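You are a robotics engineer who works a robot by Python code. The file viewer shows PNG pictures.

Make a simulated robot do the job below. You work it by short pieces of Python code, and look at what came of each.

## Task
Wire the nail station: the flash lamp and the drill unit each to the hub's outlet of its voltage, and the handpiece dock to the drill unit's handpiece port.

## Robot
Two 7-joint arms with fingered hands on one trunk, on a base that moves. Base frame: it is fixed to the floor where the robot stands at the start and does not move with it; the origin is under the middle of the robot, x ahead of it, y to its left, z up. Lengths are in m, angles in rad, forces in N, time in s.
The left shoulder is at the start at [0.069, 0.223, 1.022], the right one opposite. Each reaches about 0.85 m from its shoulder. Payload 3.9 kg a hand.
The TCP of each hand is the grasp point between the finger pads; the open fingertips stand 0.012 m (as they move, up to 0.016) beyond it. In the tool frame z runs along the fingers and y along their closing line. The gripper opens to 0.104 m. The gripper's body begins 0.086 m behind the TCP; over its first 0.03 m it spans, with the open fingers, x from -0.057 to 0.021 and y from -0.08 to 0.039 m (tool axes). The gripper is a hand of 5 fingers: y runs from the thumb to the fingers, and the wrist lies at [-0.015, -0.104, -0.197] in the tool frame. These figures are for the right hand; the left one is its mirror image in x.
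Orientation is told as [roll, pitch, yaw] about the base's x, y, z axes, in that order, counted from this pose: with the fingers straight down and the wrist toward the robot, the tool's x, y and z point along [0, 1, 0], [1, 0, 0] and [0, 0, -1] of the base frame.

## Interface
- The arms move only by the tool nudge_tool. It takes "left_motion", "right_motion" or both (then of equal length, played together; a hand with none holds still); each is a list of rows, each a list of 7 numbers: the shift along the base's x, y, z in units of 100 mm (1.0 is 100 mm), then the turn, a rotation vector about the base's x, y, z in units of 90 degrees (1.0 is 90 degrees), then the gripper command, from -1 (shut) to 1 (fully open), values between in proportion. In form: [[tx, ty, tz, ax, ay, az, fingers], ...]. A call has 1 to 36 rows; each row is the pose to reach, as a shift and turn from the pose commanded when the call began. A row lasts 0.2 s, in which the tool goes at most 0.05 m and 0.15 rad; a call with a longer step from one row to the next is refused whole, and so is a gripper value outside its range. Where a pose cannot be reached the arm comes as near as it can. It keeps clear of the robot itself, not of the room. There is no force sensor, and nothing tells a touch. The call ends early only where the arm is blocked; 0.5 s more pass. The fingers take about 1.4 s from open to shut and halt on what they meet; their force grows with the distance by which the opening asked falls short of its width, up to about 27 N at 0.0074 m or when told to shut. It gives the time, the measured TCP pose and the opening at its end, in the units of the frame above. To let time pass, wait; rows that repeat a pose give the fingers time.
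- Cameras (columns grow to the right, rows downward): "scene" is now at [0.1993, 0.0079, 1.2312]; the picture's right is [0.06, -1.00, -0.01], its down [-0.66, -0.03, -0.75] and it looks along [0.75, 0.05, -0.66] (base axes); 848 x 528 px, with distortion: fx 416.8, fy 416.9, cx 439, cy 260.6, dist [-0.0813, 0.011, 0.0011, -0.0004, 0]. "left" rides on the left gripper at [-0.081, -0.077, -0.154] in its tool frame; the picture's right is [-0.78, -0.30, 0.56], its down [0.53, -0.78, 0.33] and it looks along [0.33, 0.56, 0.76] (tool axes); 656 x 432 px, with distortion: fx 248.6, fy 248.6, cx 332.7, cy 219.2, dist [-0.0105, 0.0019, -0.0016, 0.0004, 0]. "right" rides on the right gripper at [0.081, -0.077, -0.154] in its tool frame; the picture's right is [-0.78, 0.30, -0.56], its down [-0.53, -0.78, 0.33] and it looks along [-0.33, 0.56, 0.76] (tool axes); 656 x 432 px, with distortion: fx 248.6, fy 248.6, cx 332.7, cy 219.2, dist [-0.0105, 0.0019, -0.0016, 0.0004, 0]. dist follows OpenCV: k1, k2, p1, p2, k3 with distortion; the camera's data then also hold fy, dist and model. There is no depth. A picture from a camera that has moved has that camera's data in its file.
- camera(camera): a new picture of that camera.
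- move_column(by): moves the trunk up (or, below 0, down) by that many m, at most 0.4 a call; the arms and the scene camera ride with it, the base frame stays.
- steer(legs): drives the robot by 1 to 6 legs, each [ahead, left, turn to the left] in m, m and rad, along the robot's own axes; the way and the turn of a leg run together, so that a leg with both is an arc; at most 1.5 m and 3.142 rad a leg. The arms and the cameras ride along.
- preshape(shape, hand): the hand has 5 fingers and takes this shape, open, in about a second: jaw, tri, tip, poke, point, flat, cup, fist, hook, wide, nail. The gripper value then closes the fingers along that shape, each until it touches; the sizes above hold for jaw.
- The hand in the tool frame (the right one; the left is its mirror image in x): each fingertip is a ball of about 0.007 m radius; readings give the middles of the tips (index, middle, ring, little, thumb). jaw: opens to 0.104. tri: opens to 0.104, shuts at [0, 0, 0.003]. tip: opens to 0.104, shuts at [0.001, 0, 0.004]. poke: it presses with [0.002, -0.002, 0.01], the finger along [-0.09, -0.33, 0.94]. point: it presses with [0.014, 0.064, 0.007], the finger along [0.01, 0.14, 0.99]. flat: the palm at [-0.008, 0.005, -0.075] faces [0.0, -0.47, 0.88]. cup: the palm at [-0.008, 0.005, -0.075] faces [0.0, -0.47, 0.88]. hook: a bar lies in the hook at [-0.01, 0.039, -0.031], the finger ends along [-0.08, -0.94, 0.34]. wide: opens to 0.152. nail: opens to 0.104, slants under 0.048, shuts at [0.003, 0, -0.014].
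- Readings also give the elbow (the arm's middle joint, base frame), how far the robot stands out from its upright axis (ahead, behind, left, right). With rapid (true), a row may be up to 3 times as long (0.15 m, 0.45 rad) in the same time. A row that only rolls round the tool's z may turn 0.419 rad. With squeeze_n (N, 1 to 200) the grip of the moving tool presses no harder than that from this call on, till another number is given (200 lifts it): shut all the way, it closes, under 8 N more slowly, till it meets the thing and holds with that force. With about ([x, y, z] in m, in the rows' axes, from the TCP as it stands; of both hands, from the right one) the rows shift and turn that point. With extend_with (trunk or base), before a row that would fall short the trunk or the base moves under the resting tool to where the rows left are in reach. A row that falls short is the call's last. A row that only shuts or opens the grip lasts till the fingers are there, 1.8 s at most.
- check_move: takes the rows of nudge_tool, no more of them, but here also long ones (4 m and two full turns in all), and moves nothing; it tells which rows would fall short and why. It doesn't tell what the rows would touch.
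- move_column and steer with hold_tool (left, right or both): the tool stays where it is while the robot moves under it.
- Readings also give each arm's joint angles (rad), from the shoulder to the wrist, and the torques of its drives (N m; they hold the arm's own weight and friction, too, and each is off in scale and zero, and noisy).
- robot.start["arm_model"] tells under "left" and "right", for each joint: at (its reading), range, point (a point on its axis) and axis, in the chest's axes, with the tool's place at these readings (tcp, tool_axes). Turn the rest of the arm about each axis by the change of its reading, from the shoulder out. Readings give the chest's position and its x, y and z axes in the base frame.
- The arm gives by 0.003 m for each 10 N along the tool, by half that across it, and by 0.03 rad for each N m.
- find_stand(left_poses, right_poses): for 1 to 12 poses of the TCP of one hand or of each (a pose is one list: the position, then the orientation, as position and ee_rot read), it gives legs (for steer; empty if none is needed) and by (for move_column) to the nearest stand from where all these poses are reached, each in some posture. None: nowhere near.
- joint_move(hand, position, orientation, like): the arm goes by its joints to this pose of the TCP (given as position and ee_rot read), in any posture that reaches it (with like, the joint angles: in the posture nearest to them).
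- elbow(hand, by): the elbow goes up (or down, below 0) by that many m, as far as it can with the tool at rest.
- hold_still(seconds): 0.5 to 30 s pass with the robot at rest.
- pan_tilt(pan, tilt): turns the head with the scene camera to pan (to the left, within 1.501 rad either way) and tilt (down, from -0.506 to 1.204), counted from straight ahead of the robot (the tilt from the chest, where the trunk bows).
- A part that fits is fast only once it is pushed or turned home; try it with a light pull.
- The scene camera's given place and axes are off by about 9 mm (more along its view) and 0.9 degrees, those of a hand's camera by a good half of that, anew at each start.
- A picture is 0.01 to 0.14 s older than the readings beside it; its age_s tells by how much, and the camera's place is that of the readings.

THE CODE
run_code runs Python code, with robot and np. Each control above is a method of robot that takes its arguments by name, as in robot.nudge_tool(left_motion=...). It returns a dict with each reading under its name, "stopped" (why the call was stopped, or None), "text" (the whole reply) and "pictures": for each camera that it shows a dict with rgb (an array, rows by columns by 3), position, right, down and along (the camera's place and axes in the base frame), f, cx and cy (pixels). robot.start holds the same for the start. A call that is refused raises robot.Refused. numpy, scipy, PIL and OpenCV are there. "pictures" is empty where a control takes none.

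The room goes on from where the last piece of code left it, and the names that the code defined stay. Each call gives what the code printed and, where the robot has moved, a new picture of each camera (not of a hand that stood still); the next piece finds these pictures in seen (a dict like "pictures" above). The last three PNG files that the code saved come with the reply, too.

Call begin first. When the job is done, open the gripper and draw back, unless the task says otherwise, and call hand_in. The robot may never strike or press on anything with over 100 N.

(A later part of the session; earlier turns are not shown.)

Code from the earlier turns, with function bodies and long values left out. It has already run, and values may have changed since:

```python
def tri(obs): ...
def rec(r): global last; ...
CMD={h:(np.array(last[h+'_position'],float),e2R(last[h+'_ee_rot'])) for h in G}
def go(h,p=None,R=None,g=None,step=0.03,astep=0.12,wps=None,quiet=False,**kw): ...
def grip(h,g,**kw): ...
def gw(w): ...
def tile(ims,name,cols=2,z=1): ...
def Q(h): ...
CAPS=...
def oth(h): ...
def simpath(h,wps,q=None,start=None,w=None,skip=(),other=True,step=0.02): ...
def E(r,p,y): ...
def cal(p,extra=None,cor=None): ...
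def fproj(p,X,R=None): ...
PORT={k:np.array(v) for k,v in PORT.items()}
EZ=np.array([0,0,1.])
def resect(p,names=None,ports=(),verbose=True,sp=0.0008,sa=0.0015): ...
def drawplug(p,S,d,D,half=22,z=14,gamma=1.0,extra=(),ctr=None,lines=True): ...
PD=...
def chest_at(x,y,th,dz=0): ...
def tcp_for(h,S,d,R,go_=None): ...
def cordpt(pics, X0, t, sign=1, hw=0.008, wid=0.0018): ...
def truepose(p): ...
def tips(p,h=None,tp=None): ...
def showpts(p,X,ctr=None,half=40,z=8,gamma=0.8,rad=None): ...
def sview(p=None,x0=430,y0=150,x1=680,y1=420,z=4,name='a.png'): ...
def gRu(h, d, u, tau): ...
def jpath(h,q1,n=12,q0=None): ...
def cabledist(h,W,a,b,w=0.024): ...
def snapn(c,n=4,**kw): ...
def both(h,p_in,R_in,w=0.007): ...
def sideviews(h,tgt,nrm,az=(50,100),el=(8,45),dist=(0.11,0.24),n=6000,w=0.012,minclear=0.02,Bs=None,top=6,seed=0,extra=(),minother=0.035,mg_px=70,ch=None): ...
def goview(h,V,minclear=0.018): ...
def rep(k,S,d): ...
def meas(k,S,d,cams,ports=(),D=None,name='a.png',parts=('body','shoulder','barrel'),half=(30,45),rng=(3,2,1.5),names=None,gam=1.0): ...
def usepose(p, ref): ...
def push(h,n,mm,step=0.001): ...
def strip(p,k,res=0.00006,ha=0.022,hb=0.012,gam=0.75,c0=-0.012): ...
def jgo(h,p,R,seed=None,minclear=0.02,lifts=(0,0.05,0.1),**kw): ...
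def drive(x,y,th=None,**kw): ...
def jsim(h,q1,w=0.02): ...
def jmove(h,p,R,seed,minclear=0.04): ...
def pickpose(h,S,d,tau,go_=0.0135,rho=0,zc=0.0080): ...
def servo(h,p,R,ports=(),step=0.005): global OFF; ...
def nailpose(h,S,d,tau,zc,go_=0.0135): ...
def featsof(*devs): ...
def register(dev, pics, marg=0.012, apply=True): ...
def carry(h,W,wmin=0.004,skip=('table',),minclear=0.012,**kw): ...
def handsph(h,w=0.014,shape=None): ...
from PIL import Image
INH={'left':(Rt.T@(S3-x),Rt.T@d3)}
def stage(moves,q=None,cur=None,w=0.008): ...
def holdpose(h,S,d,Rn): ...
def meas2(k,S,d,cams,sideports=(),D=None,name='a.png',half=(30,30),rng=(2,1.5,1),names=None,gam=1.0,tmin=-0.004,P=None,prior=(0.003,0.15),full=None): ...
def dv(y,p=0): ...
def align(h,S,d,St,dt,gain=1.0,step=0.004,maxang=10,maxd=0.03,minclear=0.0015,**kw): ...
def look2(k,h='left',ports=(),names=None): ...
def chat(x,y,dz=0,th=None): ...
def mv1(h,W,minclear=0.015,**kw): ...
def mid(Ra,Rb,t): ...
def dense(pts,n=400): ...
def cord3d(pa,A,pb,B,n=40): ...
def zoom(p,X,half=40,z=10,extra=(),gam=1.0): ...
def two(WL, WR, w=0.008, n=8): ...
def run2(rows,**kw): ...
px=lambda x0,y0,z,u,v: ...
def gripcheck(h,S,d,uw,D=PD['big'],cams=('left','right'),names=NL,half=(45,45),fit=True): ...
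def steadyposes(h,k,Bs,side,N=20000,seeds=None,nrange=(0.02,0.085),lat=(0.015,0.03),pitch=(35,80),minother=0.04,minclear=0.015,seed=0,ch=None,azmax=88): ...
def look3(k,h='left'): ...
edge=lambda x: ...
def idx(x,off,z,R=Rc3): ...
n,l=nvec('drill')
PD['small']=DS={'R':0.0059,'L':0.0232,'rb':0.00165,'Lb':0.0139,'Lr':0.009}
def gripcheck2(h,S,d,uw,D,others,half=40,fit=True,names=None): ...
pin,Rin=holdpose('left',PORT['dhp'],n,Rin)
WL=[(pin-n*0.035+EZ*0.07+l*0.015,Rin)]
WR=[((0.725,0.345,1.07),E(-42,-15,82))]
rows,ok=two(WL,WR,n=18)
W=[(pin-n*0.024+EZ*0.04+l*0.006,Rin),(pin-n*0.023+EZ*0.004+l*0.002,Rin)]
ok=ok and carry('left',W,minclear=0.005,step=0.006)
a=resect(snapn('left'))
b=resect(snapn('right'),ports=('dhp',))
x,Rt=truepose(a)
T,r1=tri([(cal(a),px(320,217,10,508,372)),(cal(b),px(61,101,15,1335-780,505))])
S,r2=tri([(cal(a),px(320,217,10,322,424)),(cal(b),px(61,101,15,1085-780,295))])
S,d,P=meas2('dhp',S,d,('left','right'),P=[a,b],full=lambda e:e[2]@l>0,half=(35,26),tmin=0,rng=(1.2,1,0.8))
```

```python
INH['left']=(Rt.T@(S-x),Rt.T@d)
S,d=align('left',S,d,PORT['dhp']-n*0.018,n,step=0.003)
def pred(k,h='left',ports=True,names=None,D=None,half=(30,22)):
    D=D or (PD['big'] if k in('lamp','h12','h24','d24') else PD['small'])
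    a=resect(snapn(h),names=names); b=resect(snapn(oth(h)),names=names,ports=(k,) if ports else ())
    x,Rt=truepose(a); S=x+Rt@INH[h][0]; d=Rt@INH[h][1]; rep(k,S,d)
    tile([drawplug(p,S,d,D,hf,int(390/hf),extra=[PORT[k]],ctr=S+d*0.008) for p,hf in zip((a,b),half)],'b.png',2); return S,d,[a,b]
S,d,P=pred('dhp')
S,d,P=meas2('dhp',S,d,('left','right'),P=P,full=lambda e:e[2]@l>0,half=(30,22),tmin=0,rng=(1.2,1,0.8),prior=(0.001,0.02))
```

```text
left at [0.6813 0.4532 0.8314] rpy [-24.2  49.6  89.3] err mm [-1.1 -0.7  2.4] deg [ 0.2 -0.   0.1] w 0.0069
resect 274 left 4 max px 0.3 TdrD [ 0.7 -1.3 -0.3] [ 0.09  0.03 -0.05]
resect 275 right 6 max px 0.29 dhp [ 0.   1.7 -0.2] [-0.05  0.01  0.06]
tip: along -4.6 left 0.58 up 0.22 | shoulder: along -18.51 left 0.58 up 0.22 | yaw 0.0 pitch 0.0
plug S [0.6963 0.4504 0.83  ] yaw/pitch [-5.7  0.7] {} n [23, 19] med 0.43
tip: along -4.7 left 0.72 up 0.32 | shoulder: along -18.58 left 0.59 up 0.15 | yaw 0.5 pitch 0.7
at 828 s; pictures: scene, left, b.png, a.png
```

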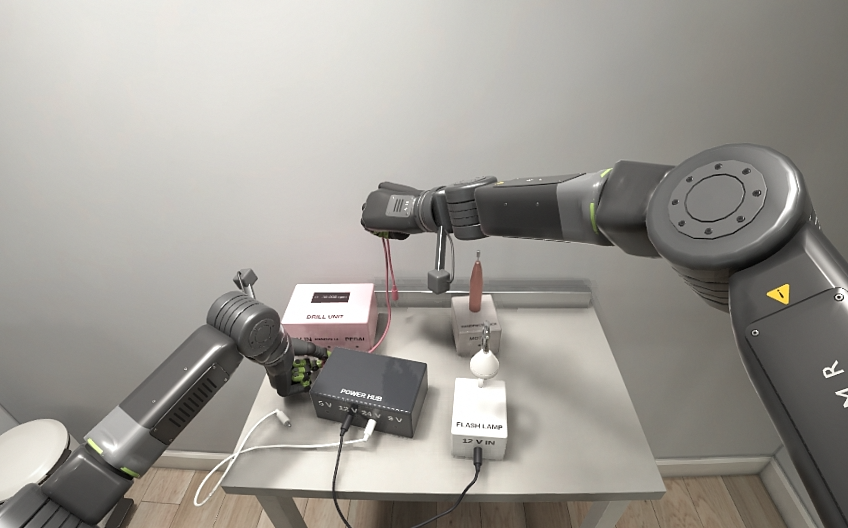

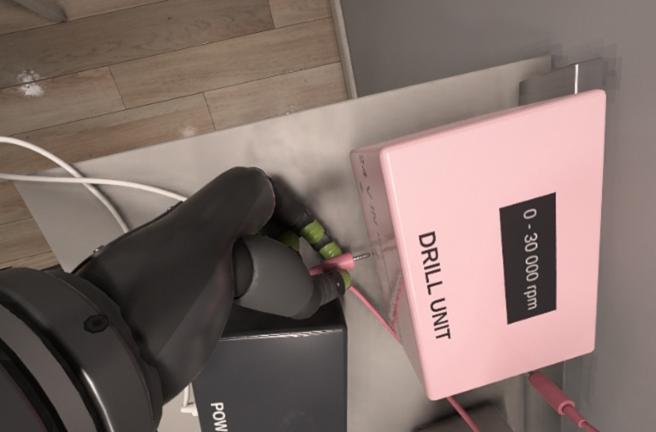

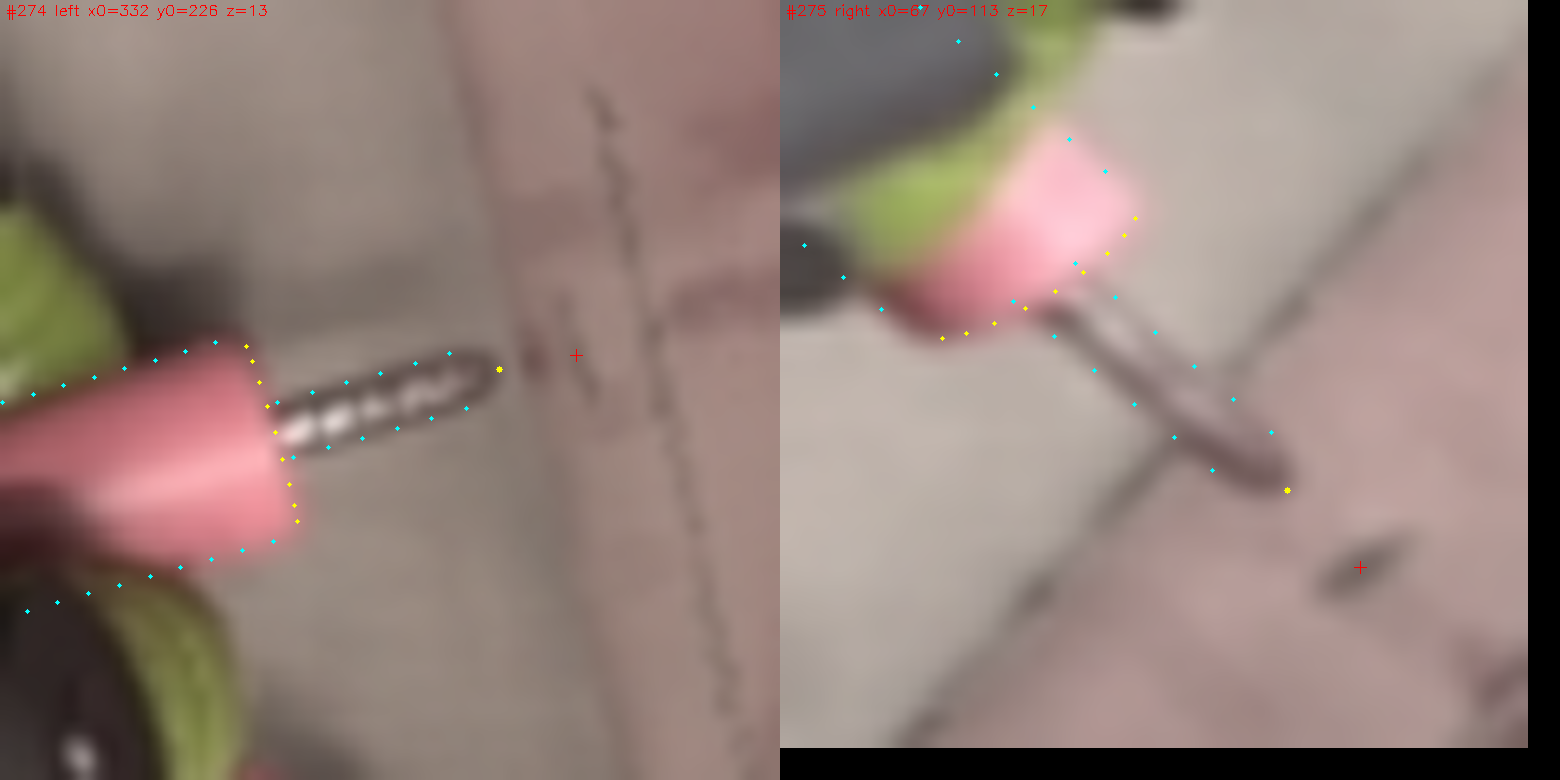

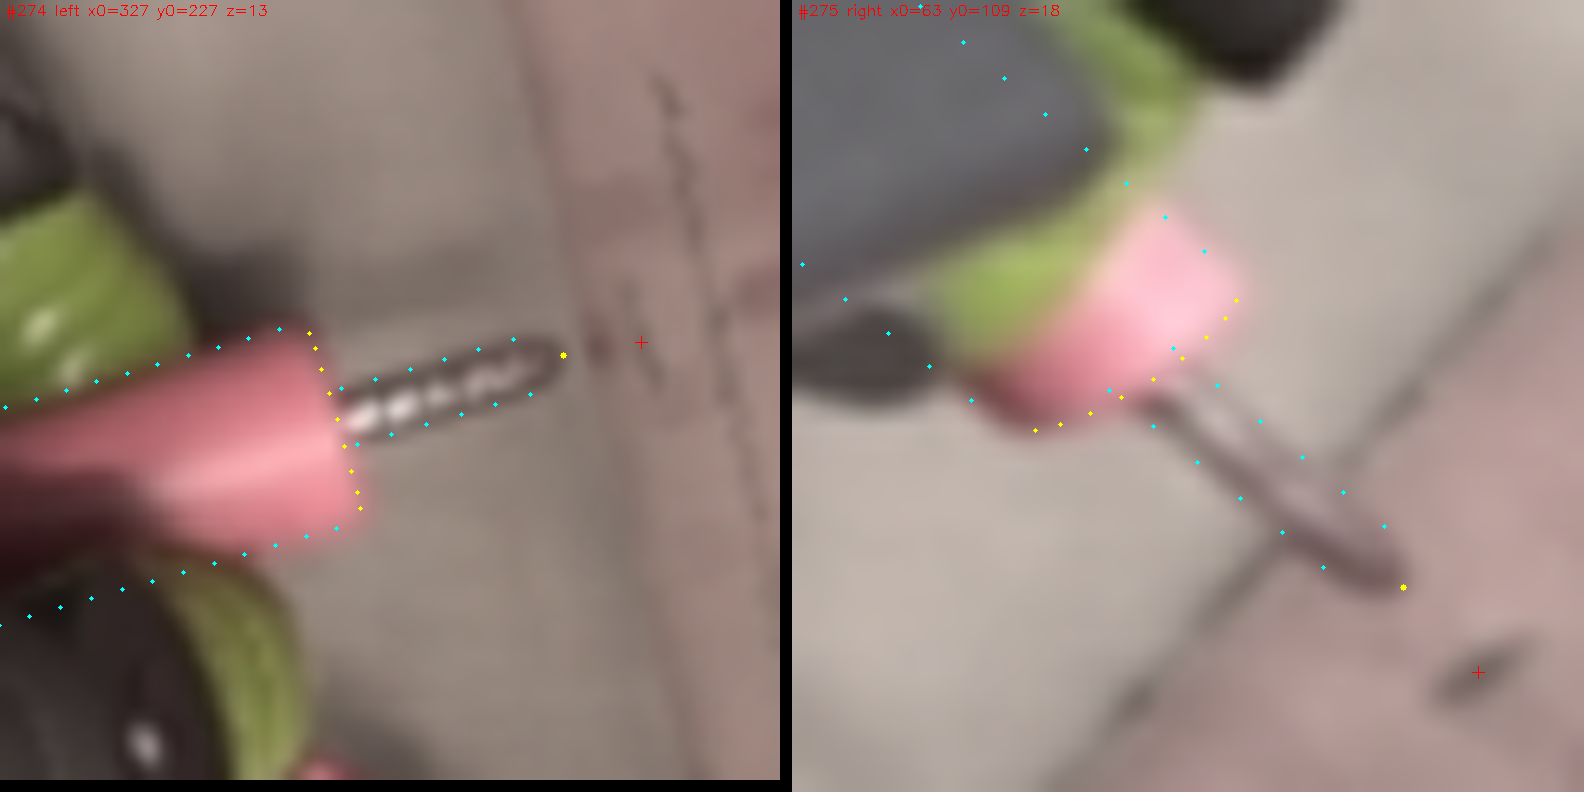

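```python
DF=featsof('drill'); ims=[]
go('left',CMD['left'][0]-l*0.0005+n*0.004,step=0.0015); ims+=look3('dhp')
push('left',n,3); ims+=look3('dhp')
tile(ims,'a.png',2)
```

```text
left at [0.6866 0.4508 0.8306] rpy [-24.2  49.6  89.3] err mm [ 0.3 -2.2  1.6] deg [ 0.2 -0.   0.1] w 0.0069
adj [-0.5 -0.1 -1.5] [ 0.3  1.4 -0.3]
left at [0.6878 0.4522 0.8319] rpy [-24.2  49.6  89.3] err mm [-1.5 -0.4  2.9] deg [ 0.2 -0.   0.1] w 0.0069
dtau [ 0.11  0.1   0.48  0.16  0.06  0.04 -0.05] F~ [-0.5  0.3  0.8] [[-0.0012, 0.0096, 0.0044], [-0.0001, -0.0118, 0.0035]]
adj [ 0.9  0.3 -1. ] [ 0.1  1.6 -0.3]
at 829 s; pictures: scene, left, a.png
```

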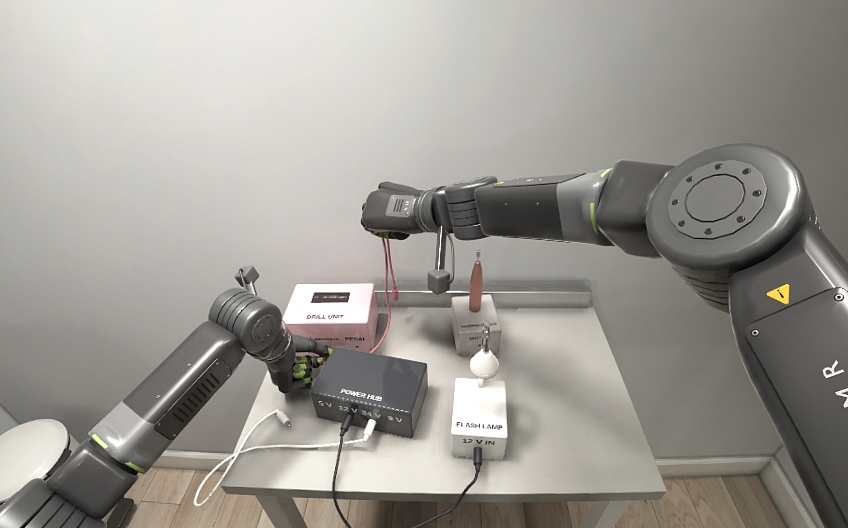

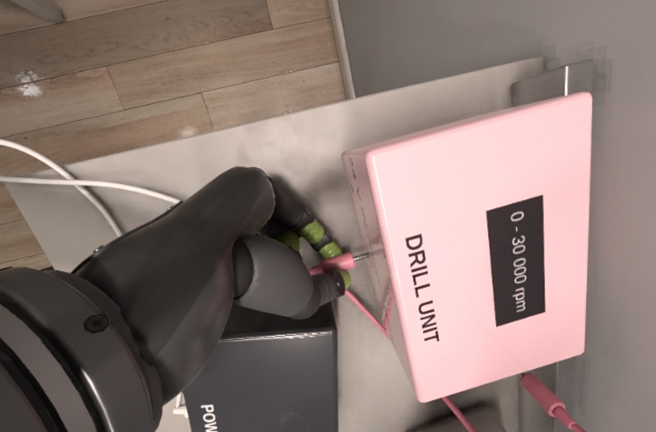

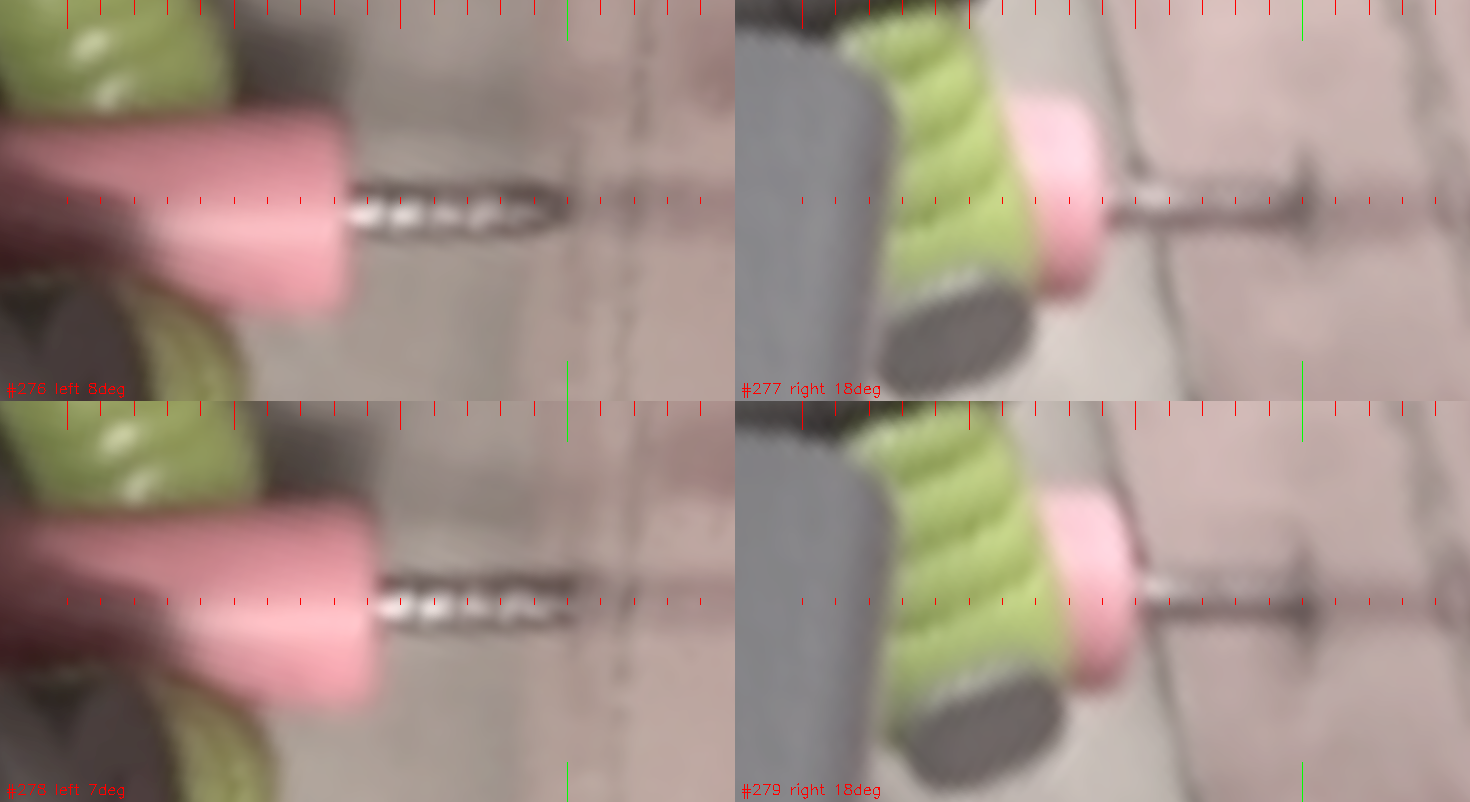

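```python
ims=[]
push('left',n,4); ims+=look3('dhp')
grip('left',-1,squeeze_n=11)
push('left',n,4); ims+=look3('dhp')
tile(ims,'a.png',2)
```

```text
left at [0.6902 0.4503 0.8304] rpy [-24.1  49.6  89.4] err mm [-3.1 -1.9  1.4] deg [ 0.2  0.1 -0. ] w 0.0068
dtau [ 1.15 -0.12  0.14 -0.32 -0.27  0.35  0.12] F~ [ 3.5 -0.8 -0.6] [[-0.001, 0.0098, 0.0037], [-0.0001, -0.0118, 0.0035]]
adj [ 1.  -0.2 -1. ] [ 0.1  1.5 -0.2]
left at [0.6905 0.4503 0.83  ] rpy [-24.1  49.6  89.4] err mm [-2.8 -1.9  1. ] deg [0.3 0.  0. ] w 0.0055
left at [0.6947 0.4507 0.8302] rpy [-24.1  49.5  89.5] err mm [-2.6 -1.1  1.2] deg [0.3 0.  0.1] w 0.0055
dtau [ 1.11  0.22  0.87 -0.01 -0.1   0.09  0.01] F~ [1.2 0.4 1.2] [[-0.0027, 0.01, 0.0035], [0.0009, -0.0124, 0.0025]]
adj [ 0.7 -1.2 -0.9] [ 0.1  1.5 -0.2]
at 832 s; pictures: scene, left, a.png
```

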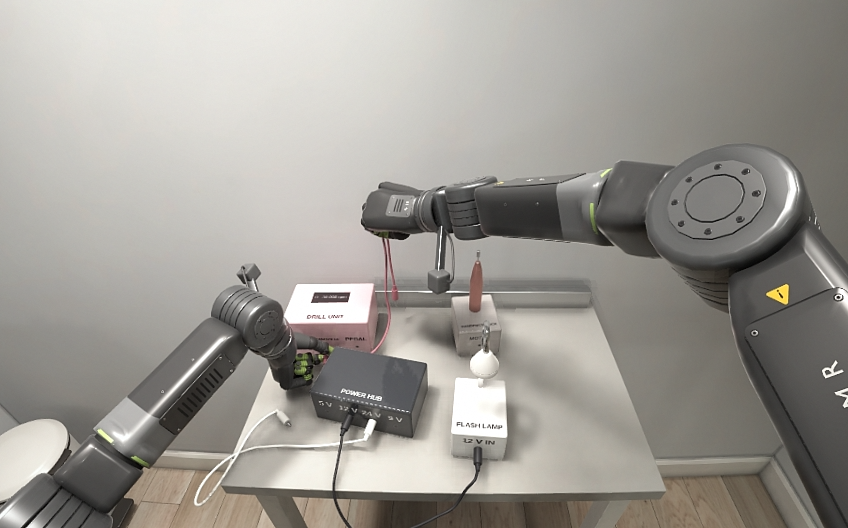

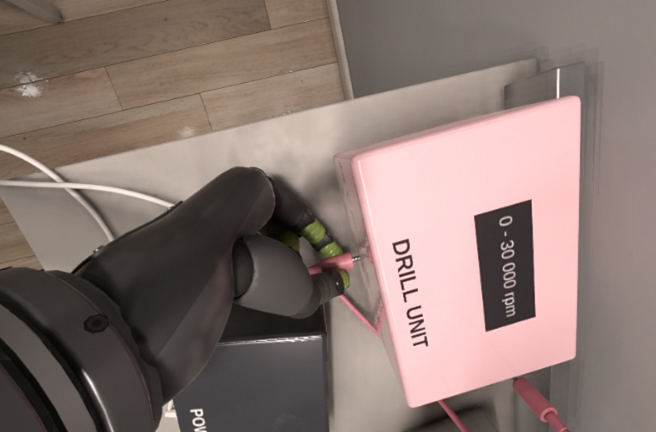

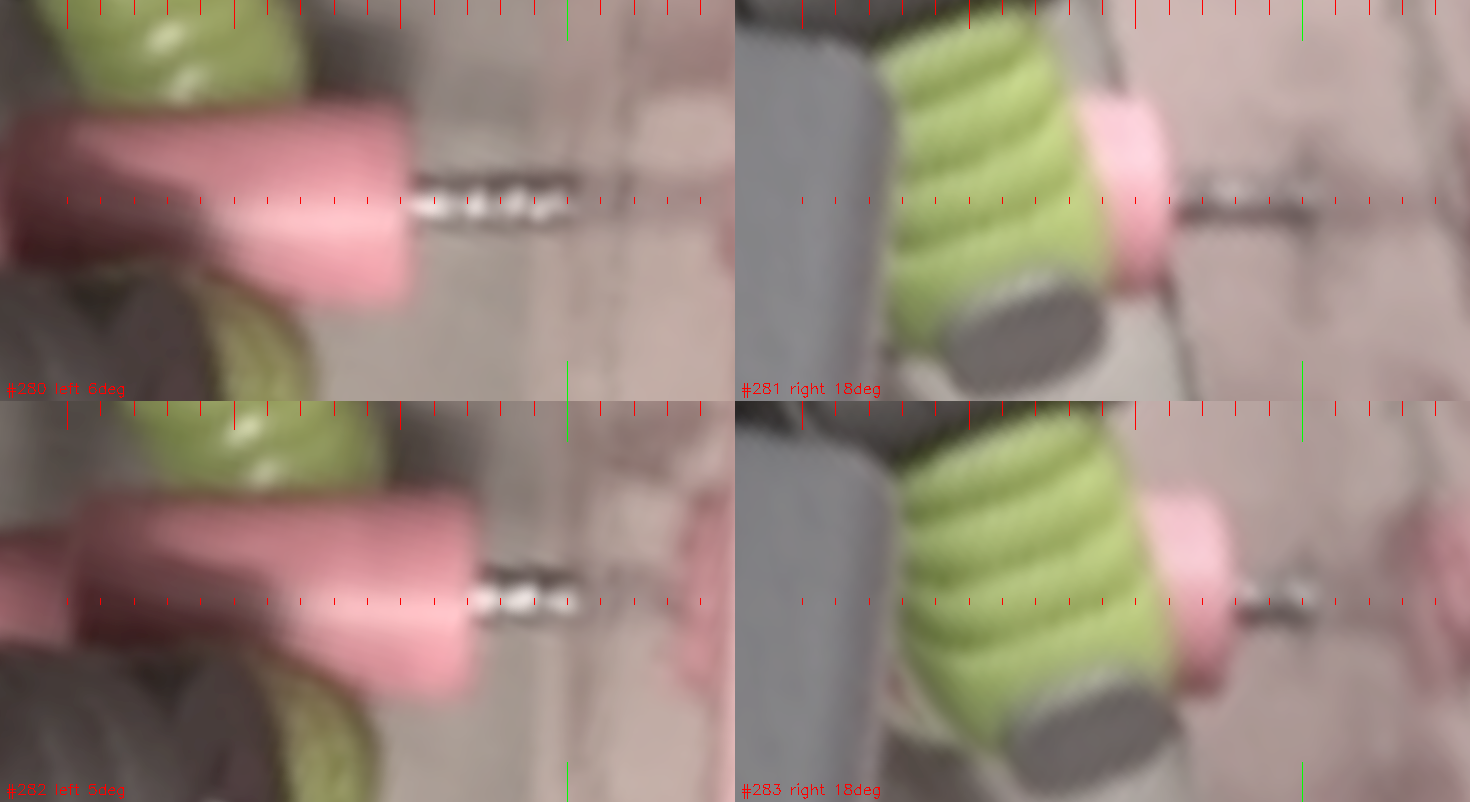

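```python
ims=[]
go('left',CMD['left'][0]-l*0.0004+n*0.004,step=0.001); ims+=look3('dhp')
push('left',n,3); ims+=look3('dhp')
tile(ims,'a.png',2)
```

```text
left at [0.6971 0.4516 0.8311] rpy [-23.8  49.6  89.6] err mm [-4.1  0.7  2.1] deg [ 0.2  0.2 -0. ] w 0.0055
adj [-0.  -0.3 -1. ] [ 0.8  0.9 -0.7]
left at [0.7008 0.4509 0.8296] rpy [-23.9  49.6  89.6] err mm [-3.4  0.3  0.6] deg [0.2 0.2 0.1] w 0.0056
dtau [-0.76  0.82  0.45  0.59  0.04 -0.21 -0.02] F~ [-4.1  1.9  2. ] [[-0.002, 0.0095, 0.004], [-0.0004, -0.0121, 0.0032]]
adj [ 0.5 -1.  -0.2] [ 0.6  0.9 -0.5]
at 834 s; pictures: scene, left, a.png
```

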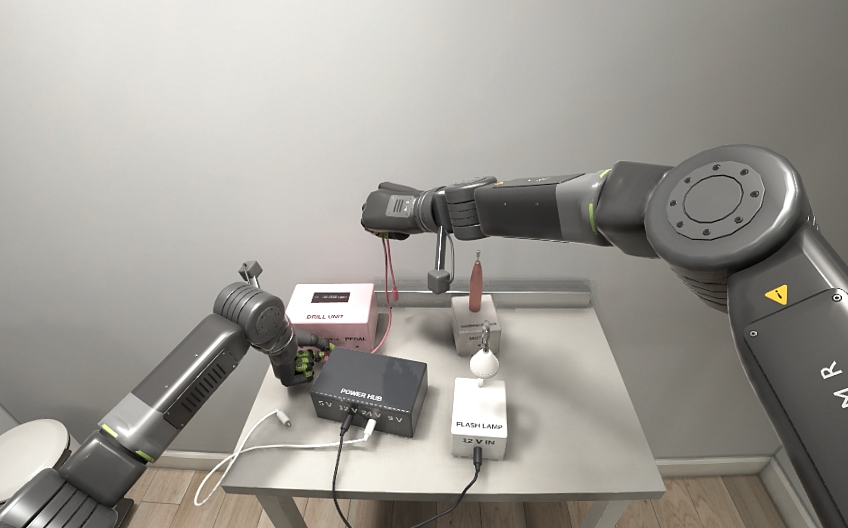

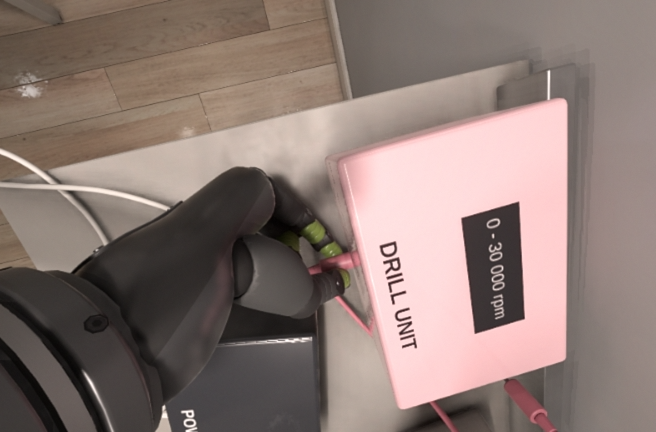

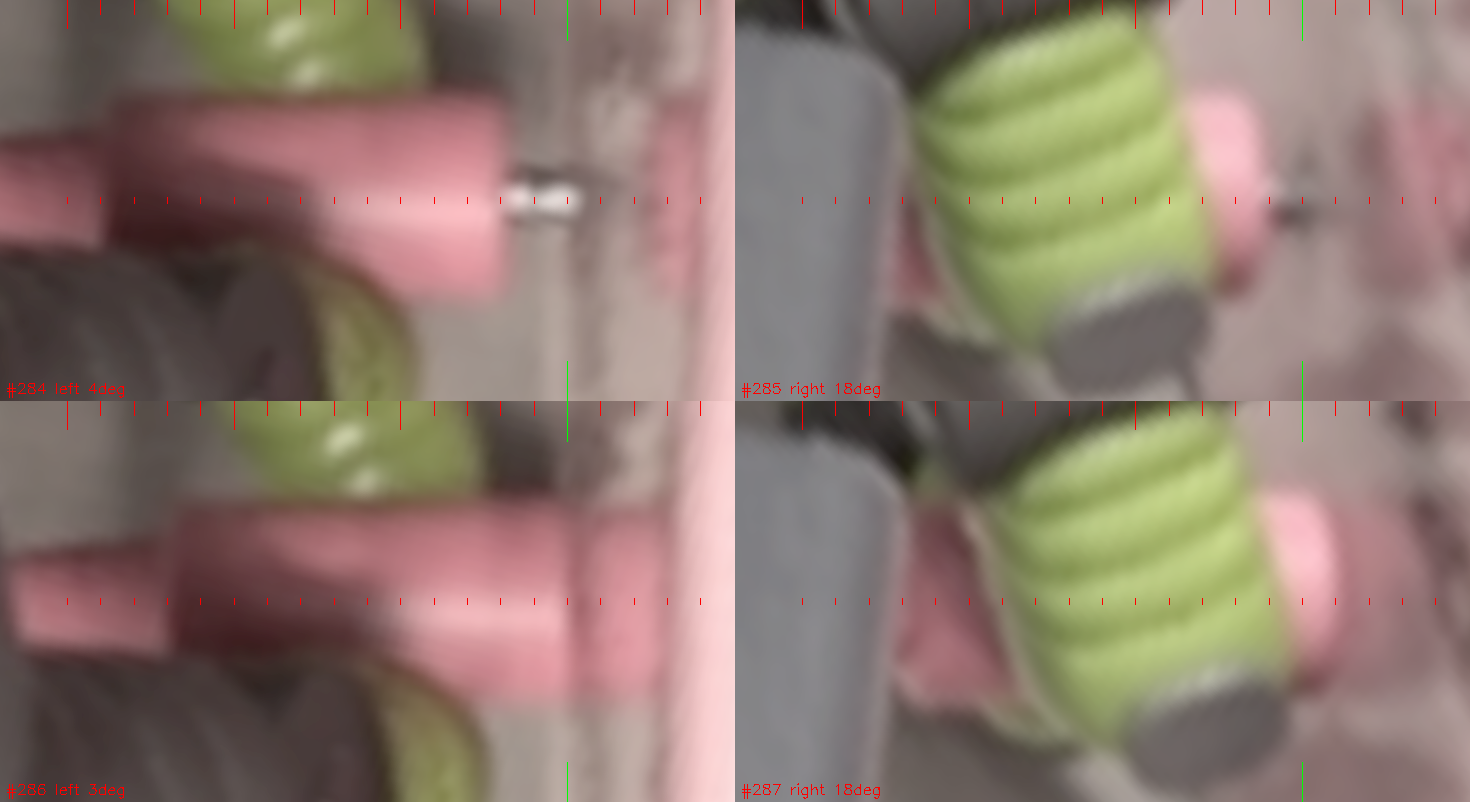

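```python
ims=[]
push('left',n,2); ims+=look3('dhp')
push('left',-n,4); push('left',-n,3.5); ims+=look3('dhp')
tile(ims,'a.png',2)
```

```text
left at [0.702  0.4511 0.8304] rpy [-23.8  49.6  89.6] err mm [-4.2  0.7  1.4] deg [ 0.2  0.2 -0. ] w 0.0056
dtau [ 1.18 -0.55  0.14 -0.49 -0.11  0.34  0.02] F~ [ 4.3 -1.4 -1.2] [[-0.0016, 0.0096, 0.0047], [-0.0004, -0.0121, 0.0032]]
adj [ 0.5 -0.4 -1. ] [ 0.6  0.9 -0.6]
left at [0.7    0.4508 0.8296] rpy [-24.2  49.5  89.2] err mm [-2.2 -0.   0.6] deg [ 0.3 -0.  -0.1] w 0.0056
dtau [-3.38  0.27 -0.9   0.32  0.53 -0.99 -0.05] F~ [-7.8  1.6 -0.2] [[-0.0016, 0.0096, 0.0047], [-0.0006, -0.0122, 0.0031]]
left at [0.6992 0.4504 0.8305] rpy [-24.4  49.5  89.2] err mm [ 0.5 -0.8  1.5] deg [ 0.3 -0.1  0. ] w 0.006
dtau [-1.28  0.54 -0.69  0.67  0.5  -0.8  -0.1 ] F~ [-6.8  1.8  2. ] [[-0.0016, 0.0096, 0.0047], [-0.0016, -0.0118, 0.0029]]
adj [-0.1 -1.3 -0.5] [0.6 0.5 0.3]
at 837 s; pictures: scene, a.png
```

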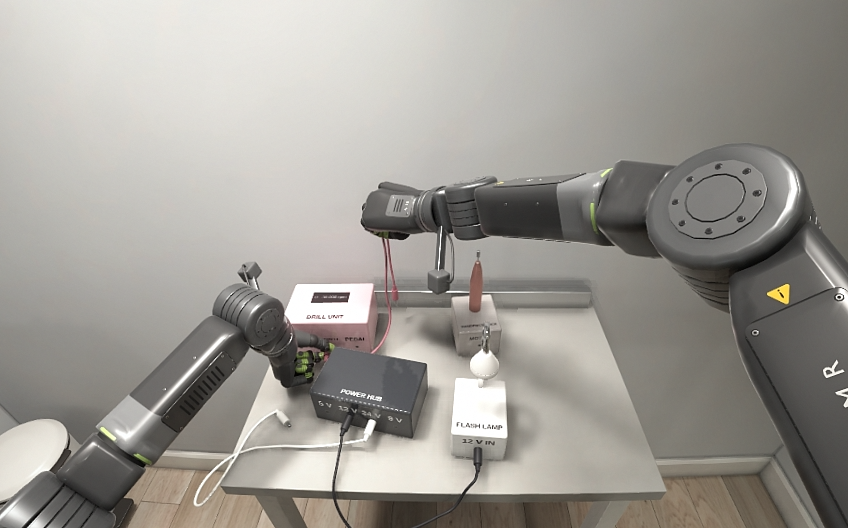

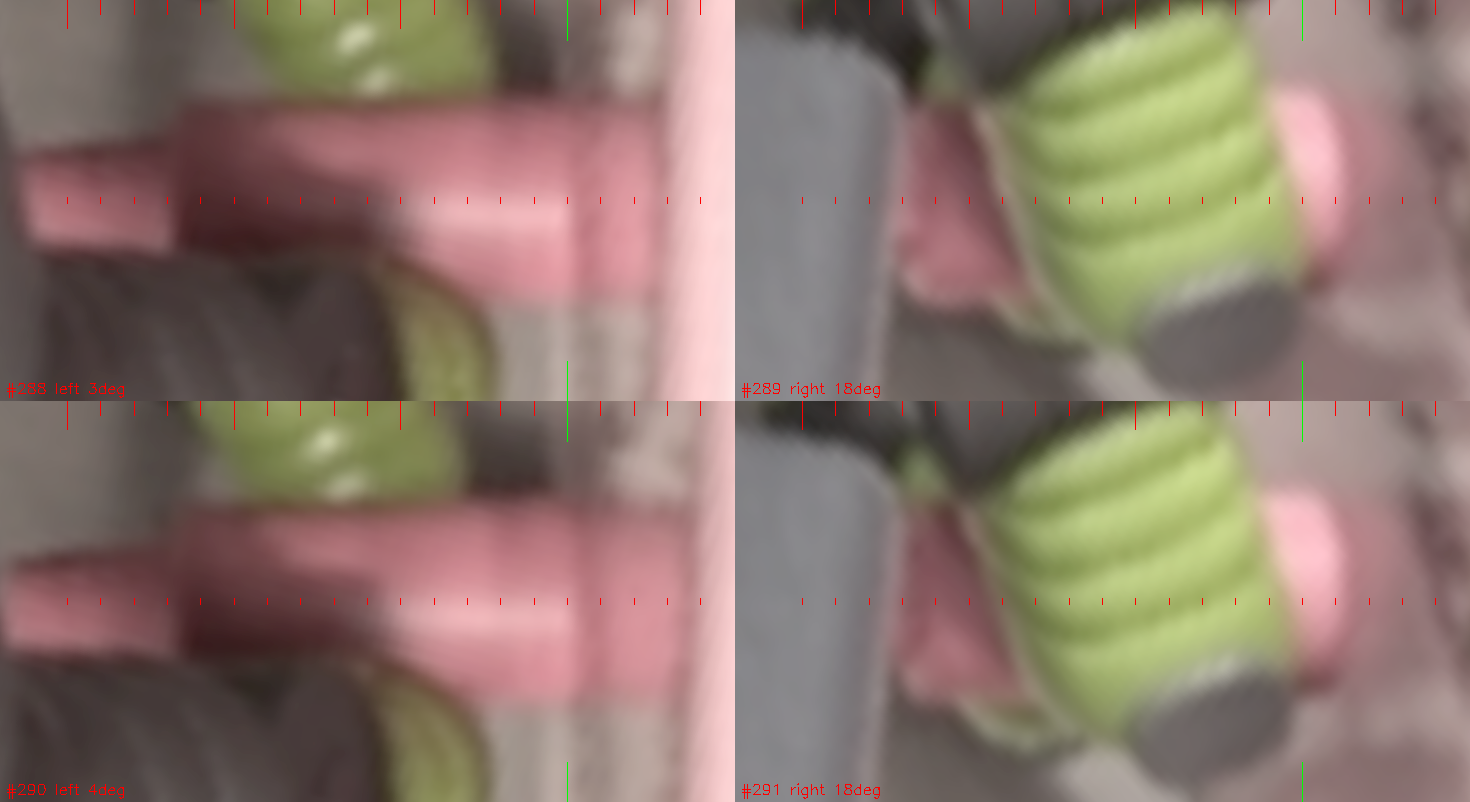

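```python
go('left',CMD['left'][0]+n*0.003,step=0.0015)
grip('left',gw(0.022))
CAPS['plug_dhp']=(PORT['dhp'].copy(),PORT['dhp']-n*0.028,0.006)
p,R=CMD['left']; W=[(p-R[:,2]*0.03,R),(p-R[:,2]*0.06+EZ*0.07,R)]
r=simpath('left',W,skip=('plug_dhp',)); print(r)
if r['clear'][0]>0.004:
    go('left',wps=W[:1],step=0.006); go('left',wps=W[1:],step=0.02)
tile(look3('dhp'),'a.png',2)
```

```text
left at [0.6991 0.4505 0.8309] rpy [-24.1  49.6  89.3] err mm [-2.6 -0.4  1.9] deg [ 0.3  0.1 -0.1] w 0.006
left at [0.7021 0.4502 0.8299] rpy [-24.2  49.7  89.3] err mm [ 0.4 -0.7  0.9] deg [ 0.2  0.  -0. ] w 0.0196
{'q': array([ 0.8358,  0.6595, -0.5216,  1.6152,  0.8885, -1.6446,  2.465 ]), 'err': np.float64(0.0), 'clear': (0.0103, 'drill', 12, 0), 'other': 0.15}
left at [0.6898 0.4713 0.8491] rpy [-24.2  49.7  89.3] err mm [ 0.1 -0.7  2.5] deg [ 0.2  0.  -0. ] w 0.0195
left at [0.6747 0.4948 0.9374] rpy [-24.2  49.6  89.4] err mm [-2.9  1.8  3.1] deg [0.3 0.  0.1] w 0.0195
adj [ 0.2 -0.2 -0.6] [0.7 0.6 0.3]
at 842 s; pictures: scene, left, a.png
```

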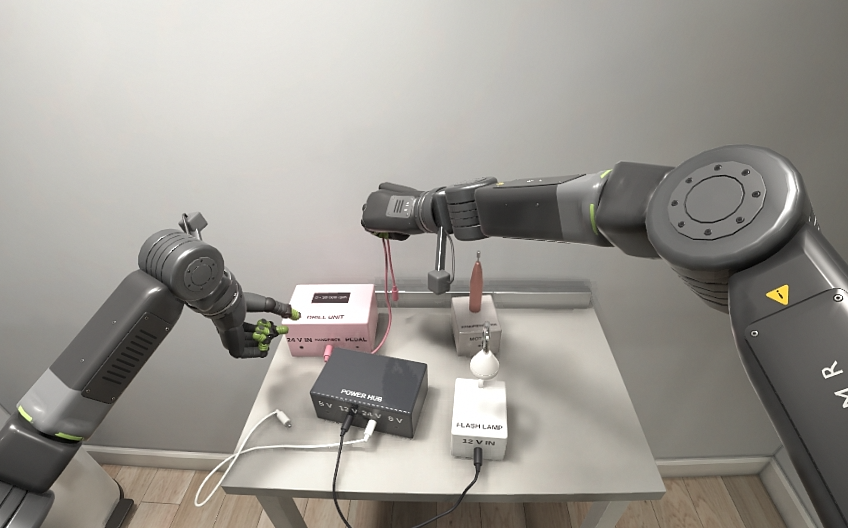

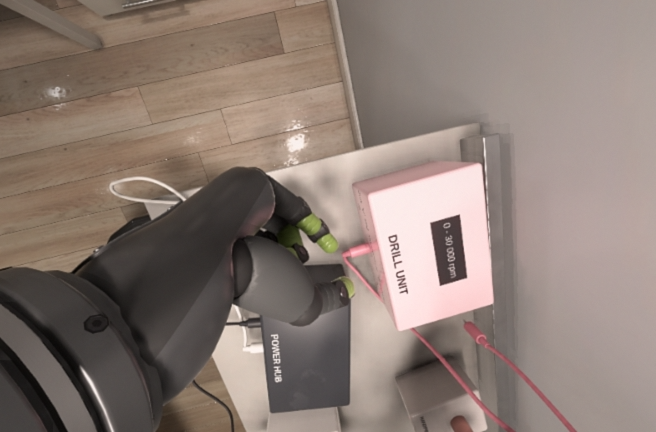

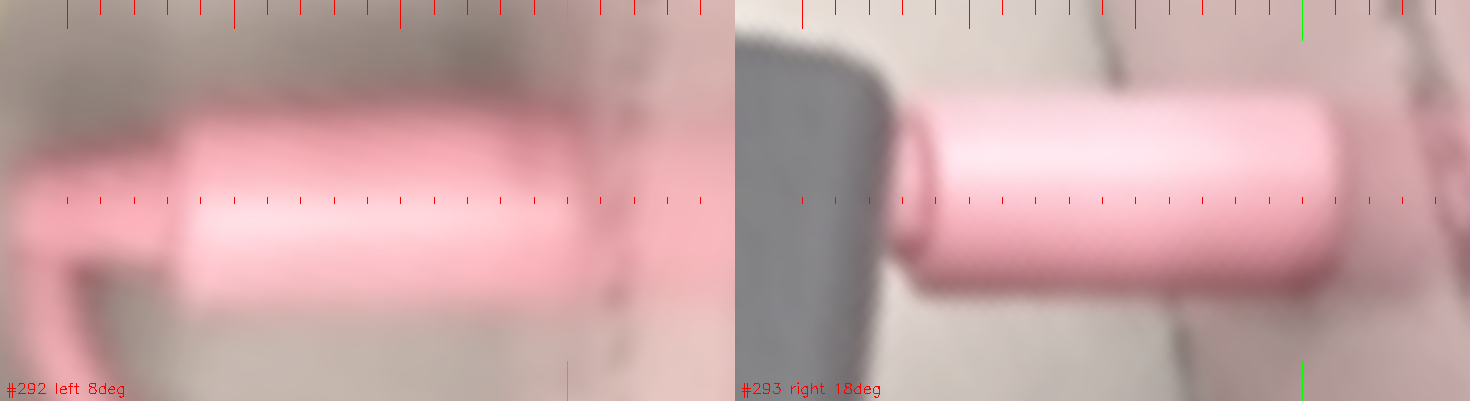

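```python
RP=gRu('left',EZ,dv(-75),-15); Rr_=E(-20,-45,75)
W=[((0.62,0.53,1.02),CMD['left'][1]),((0.66,0.50,1.08),mid(CMD['left'][1],RP,0.5)),((0.70,0.47,1.07),RP)]
q,cur=stage([('left',W),('right',[((0.735,0.34,1.11),Rr_)]),('left',[((0.745,0.34,1.055),RP)])])
ok=mv1('left',W); print(Q('left'))
ok=ok and carry('right',[(np.array([0.735,0.34,1.11]),Rr_)],wmin=-1,step=0.008,minclear=0.025)
rec(robot.hold_still(seconds=4))
a=resect(snapn('left')); c=resect(snapn('scene')); b=resect(snapn('right'))
X=np.array([0.735,0.35,1.03]); tile([zoom(a,X,100,4),zoom(c,X,66,6)],'a.png',2)
```

```text
left [ 0.73  0.94 -0.57  1.72  1.2  -0.48  1.34] 0.0 (0.0602, 'drill', 15, 0) 0.102 sep 0.164
right [ 1.8   0.21 -2.01  1.    0.6   0.48  1.03] 0.0 (0.0535, 'arc', 23, 0) 0.101 sep 0.14
left [ 0.85  0.53 -0.63  1.53  0.79 -0.58  1.48] 0.0 (0.0918, 'wall', 13, 6) 0.011 sep 0.056
left at [0.7    0.4701 1.0728] rpy [-75.1   0.   15. ] err mm [0.  0.1 2.8] deg [-0.1 -0.  -0. ] w 0.0197
[ 0.661  0.873 -0.435  1.738  1.173 -0.572  1.286]
right at [0.7339 0.341  1.1106] rpy [-19.9 -45.1  74.9] err mm [-1.1  1.   0.6] deg [ 0.1  0.  -0. ] w 0.0015
resect 294 left 5 max px 0.12 Tdhp [ 0.8 -0.2 -0.4] [-0.07  0.05  0.06]
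resect 295 scene 17 max px 0.39 Tdhp [0.2 1.  0.3] [ 0.06 -0.    0.04]
resect 296 right 5 max px 0.11 Tdhp [ 0.4  0.7 -0.5] [-0.04 -0.04 -0.09]
at 853 s; pictures: scene, right, left, a.png
```

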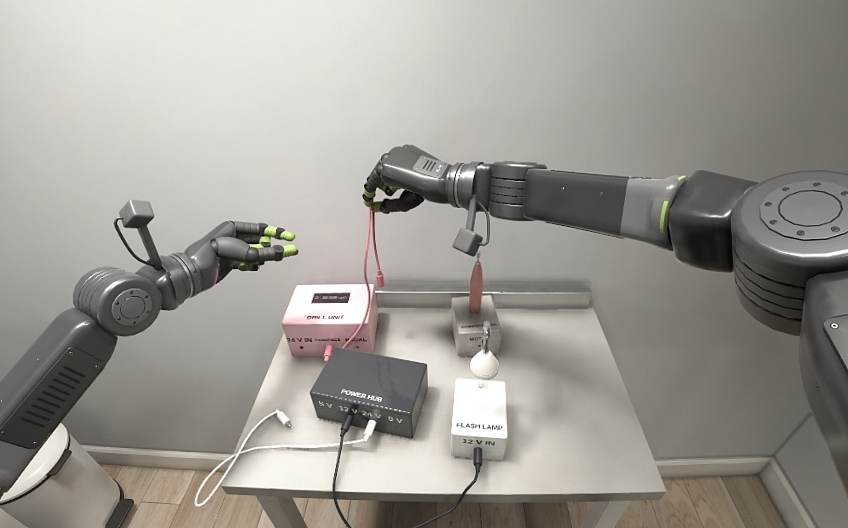

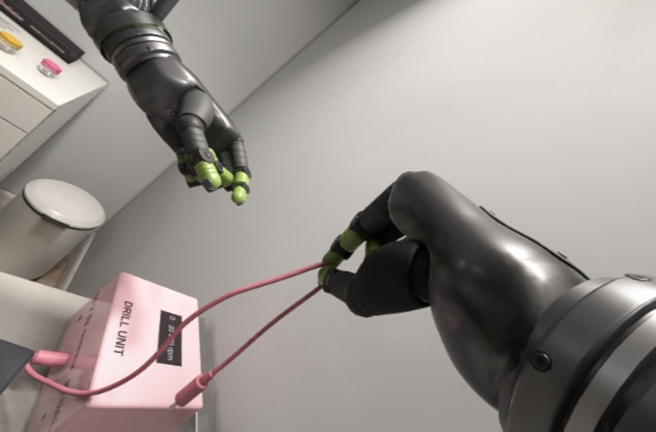

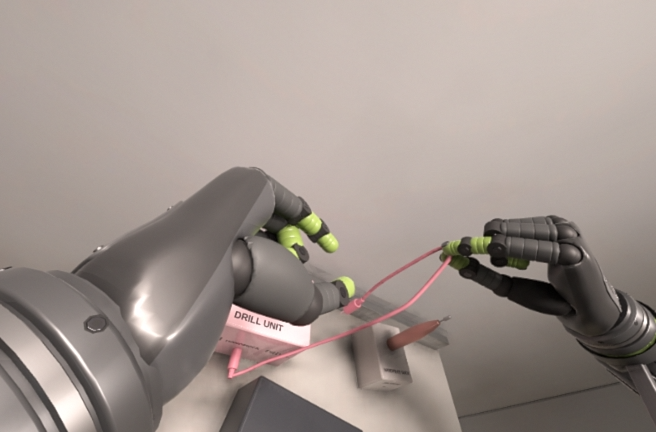

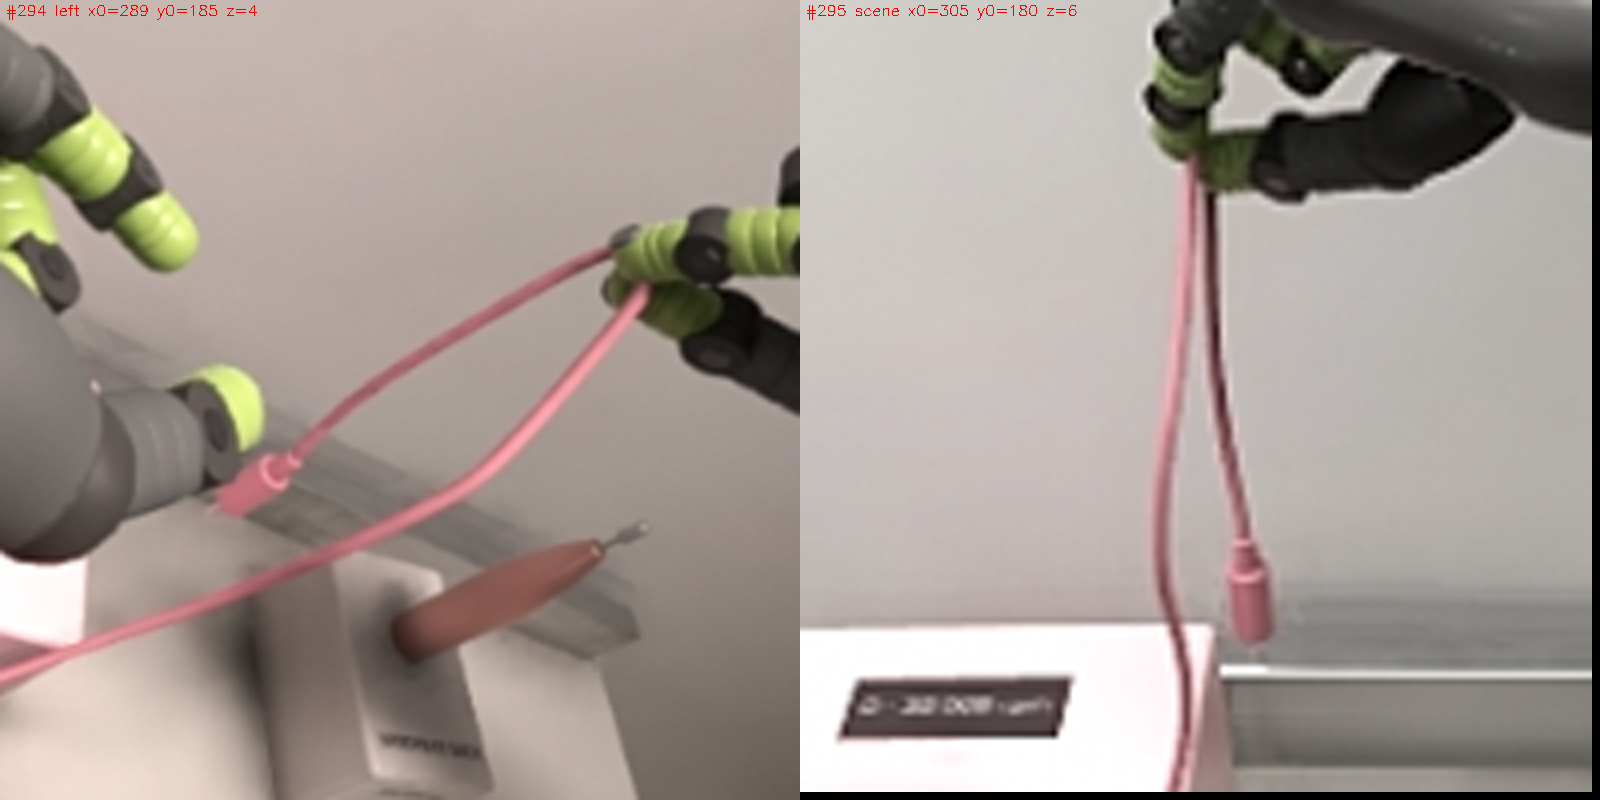

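```python
print(a['id'],b['id'],c['id'])
As=[px(289,185,4,u,v) for u,v in [(608,250),(550,280),(470,325),(400,368),(345,408),(298,455)]]
Cs=[px(305,180,6,u-800,v) for u,v in [(1210,195),(1211,280),(1214,370),(1225,450),(1243,535)]]
Al=[px(289,185,4,u,v) for u,v in [(643,290),(590,360),(530,430),(465,488),(350,545)]]
Cl=[px(305,180,6,u-800,v) for u,v in [(1192,160),(1185,300),(1168,420),(1160,530),(1175,630)]]
Xs=cord3d(a,As,c,Cs,14); Xl=cord3d(a,Al,c,Cl,14); print(Xs); print(Xl)
tile([a,b],'a.png',2); Image.fromarray(c['rgb']).save('b.png')
```

```text
294 296 295
[[0.7471 0.3425 1.0857]
 [0.7475 0.3431 1.0775]
 [0.7477 0.3438 1.0692]
 [0.7479 0.3446 1.0606]
 [0.748  0.3454 1.0518]
 [0.748  0.346  1.0426]
 [0.748  0.3465 1.033 ]
 [0.748  0.3466 1.023 ]
 [0.7478 0.3463 1.0124]
 [0.7473 0.3457 1.0014]
 [0.7462 0.3448 0.9902]
 [0.7443 0.3435 0.9789]]
[[0.7283 0.345  1.1061]
 [0.725  0.3455 1.0992]
 [0.7215 0.3462 1.0926]
 [0.7178 0.3474 1.086 ]
 [0.7142 0.3487 1.0793]
 [0.7107 0.3503 1.0727]
 [0.7074 0.352  1.066 ]
 [0.7044 0.3538 1.059 ]
 [0.7018 0.3556 1.0519]
 [0.6998 0.3573 1.0445]
 [0.6983 0.3589 1.0366]
 [0.6976 0.3604 1.0281]
 [0.6978 0.3616 1.019 ]
 [0.6991 0.3625 1.009 ]]
at 853 s; pictures: a.png, b.png
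```

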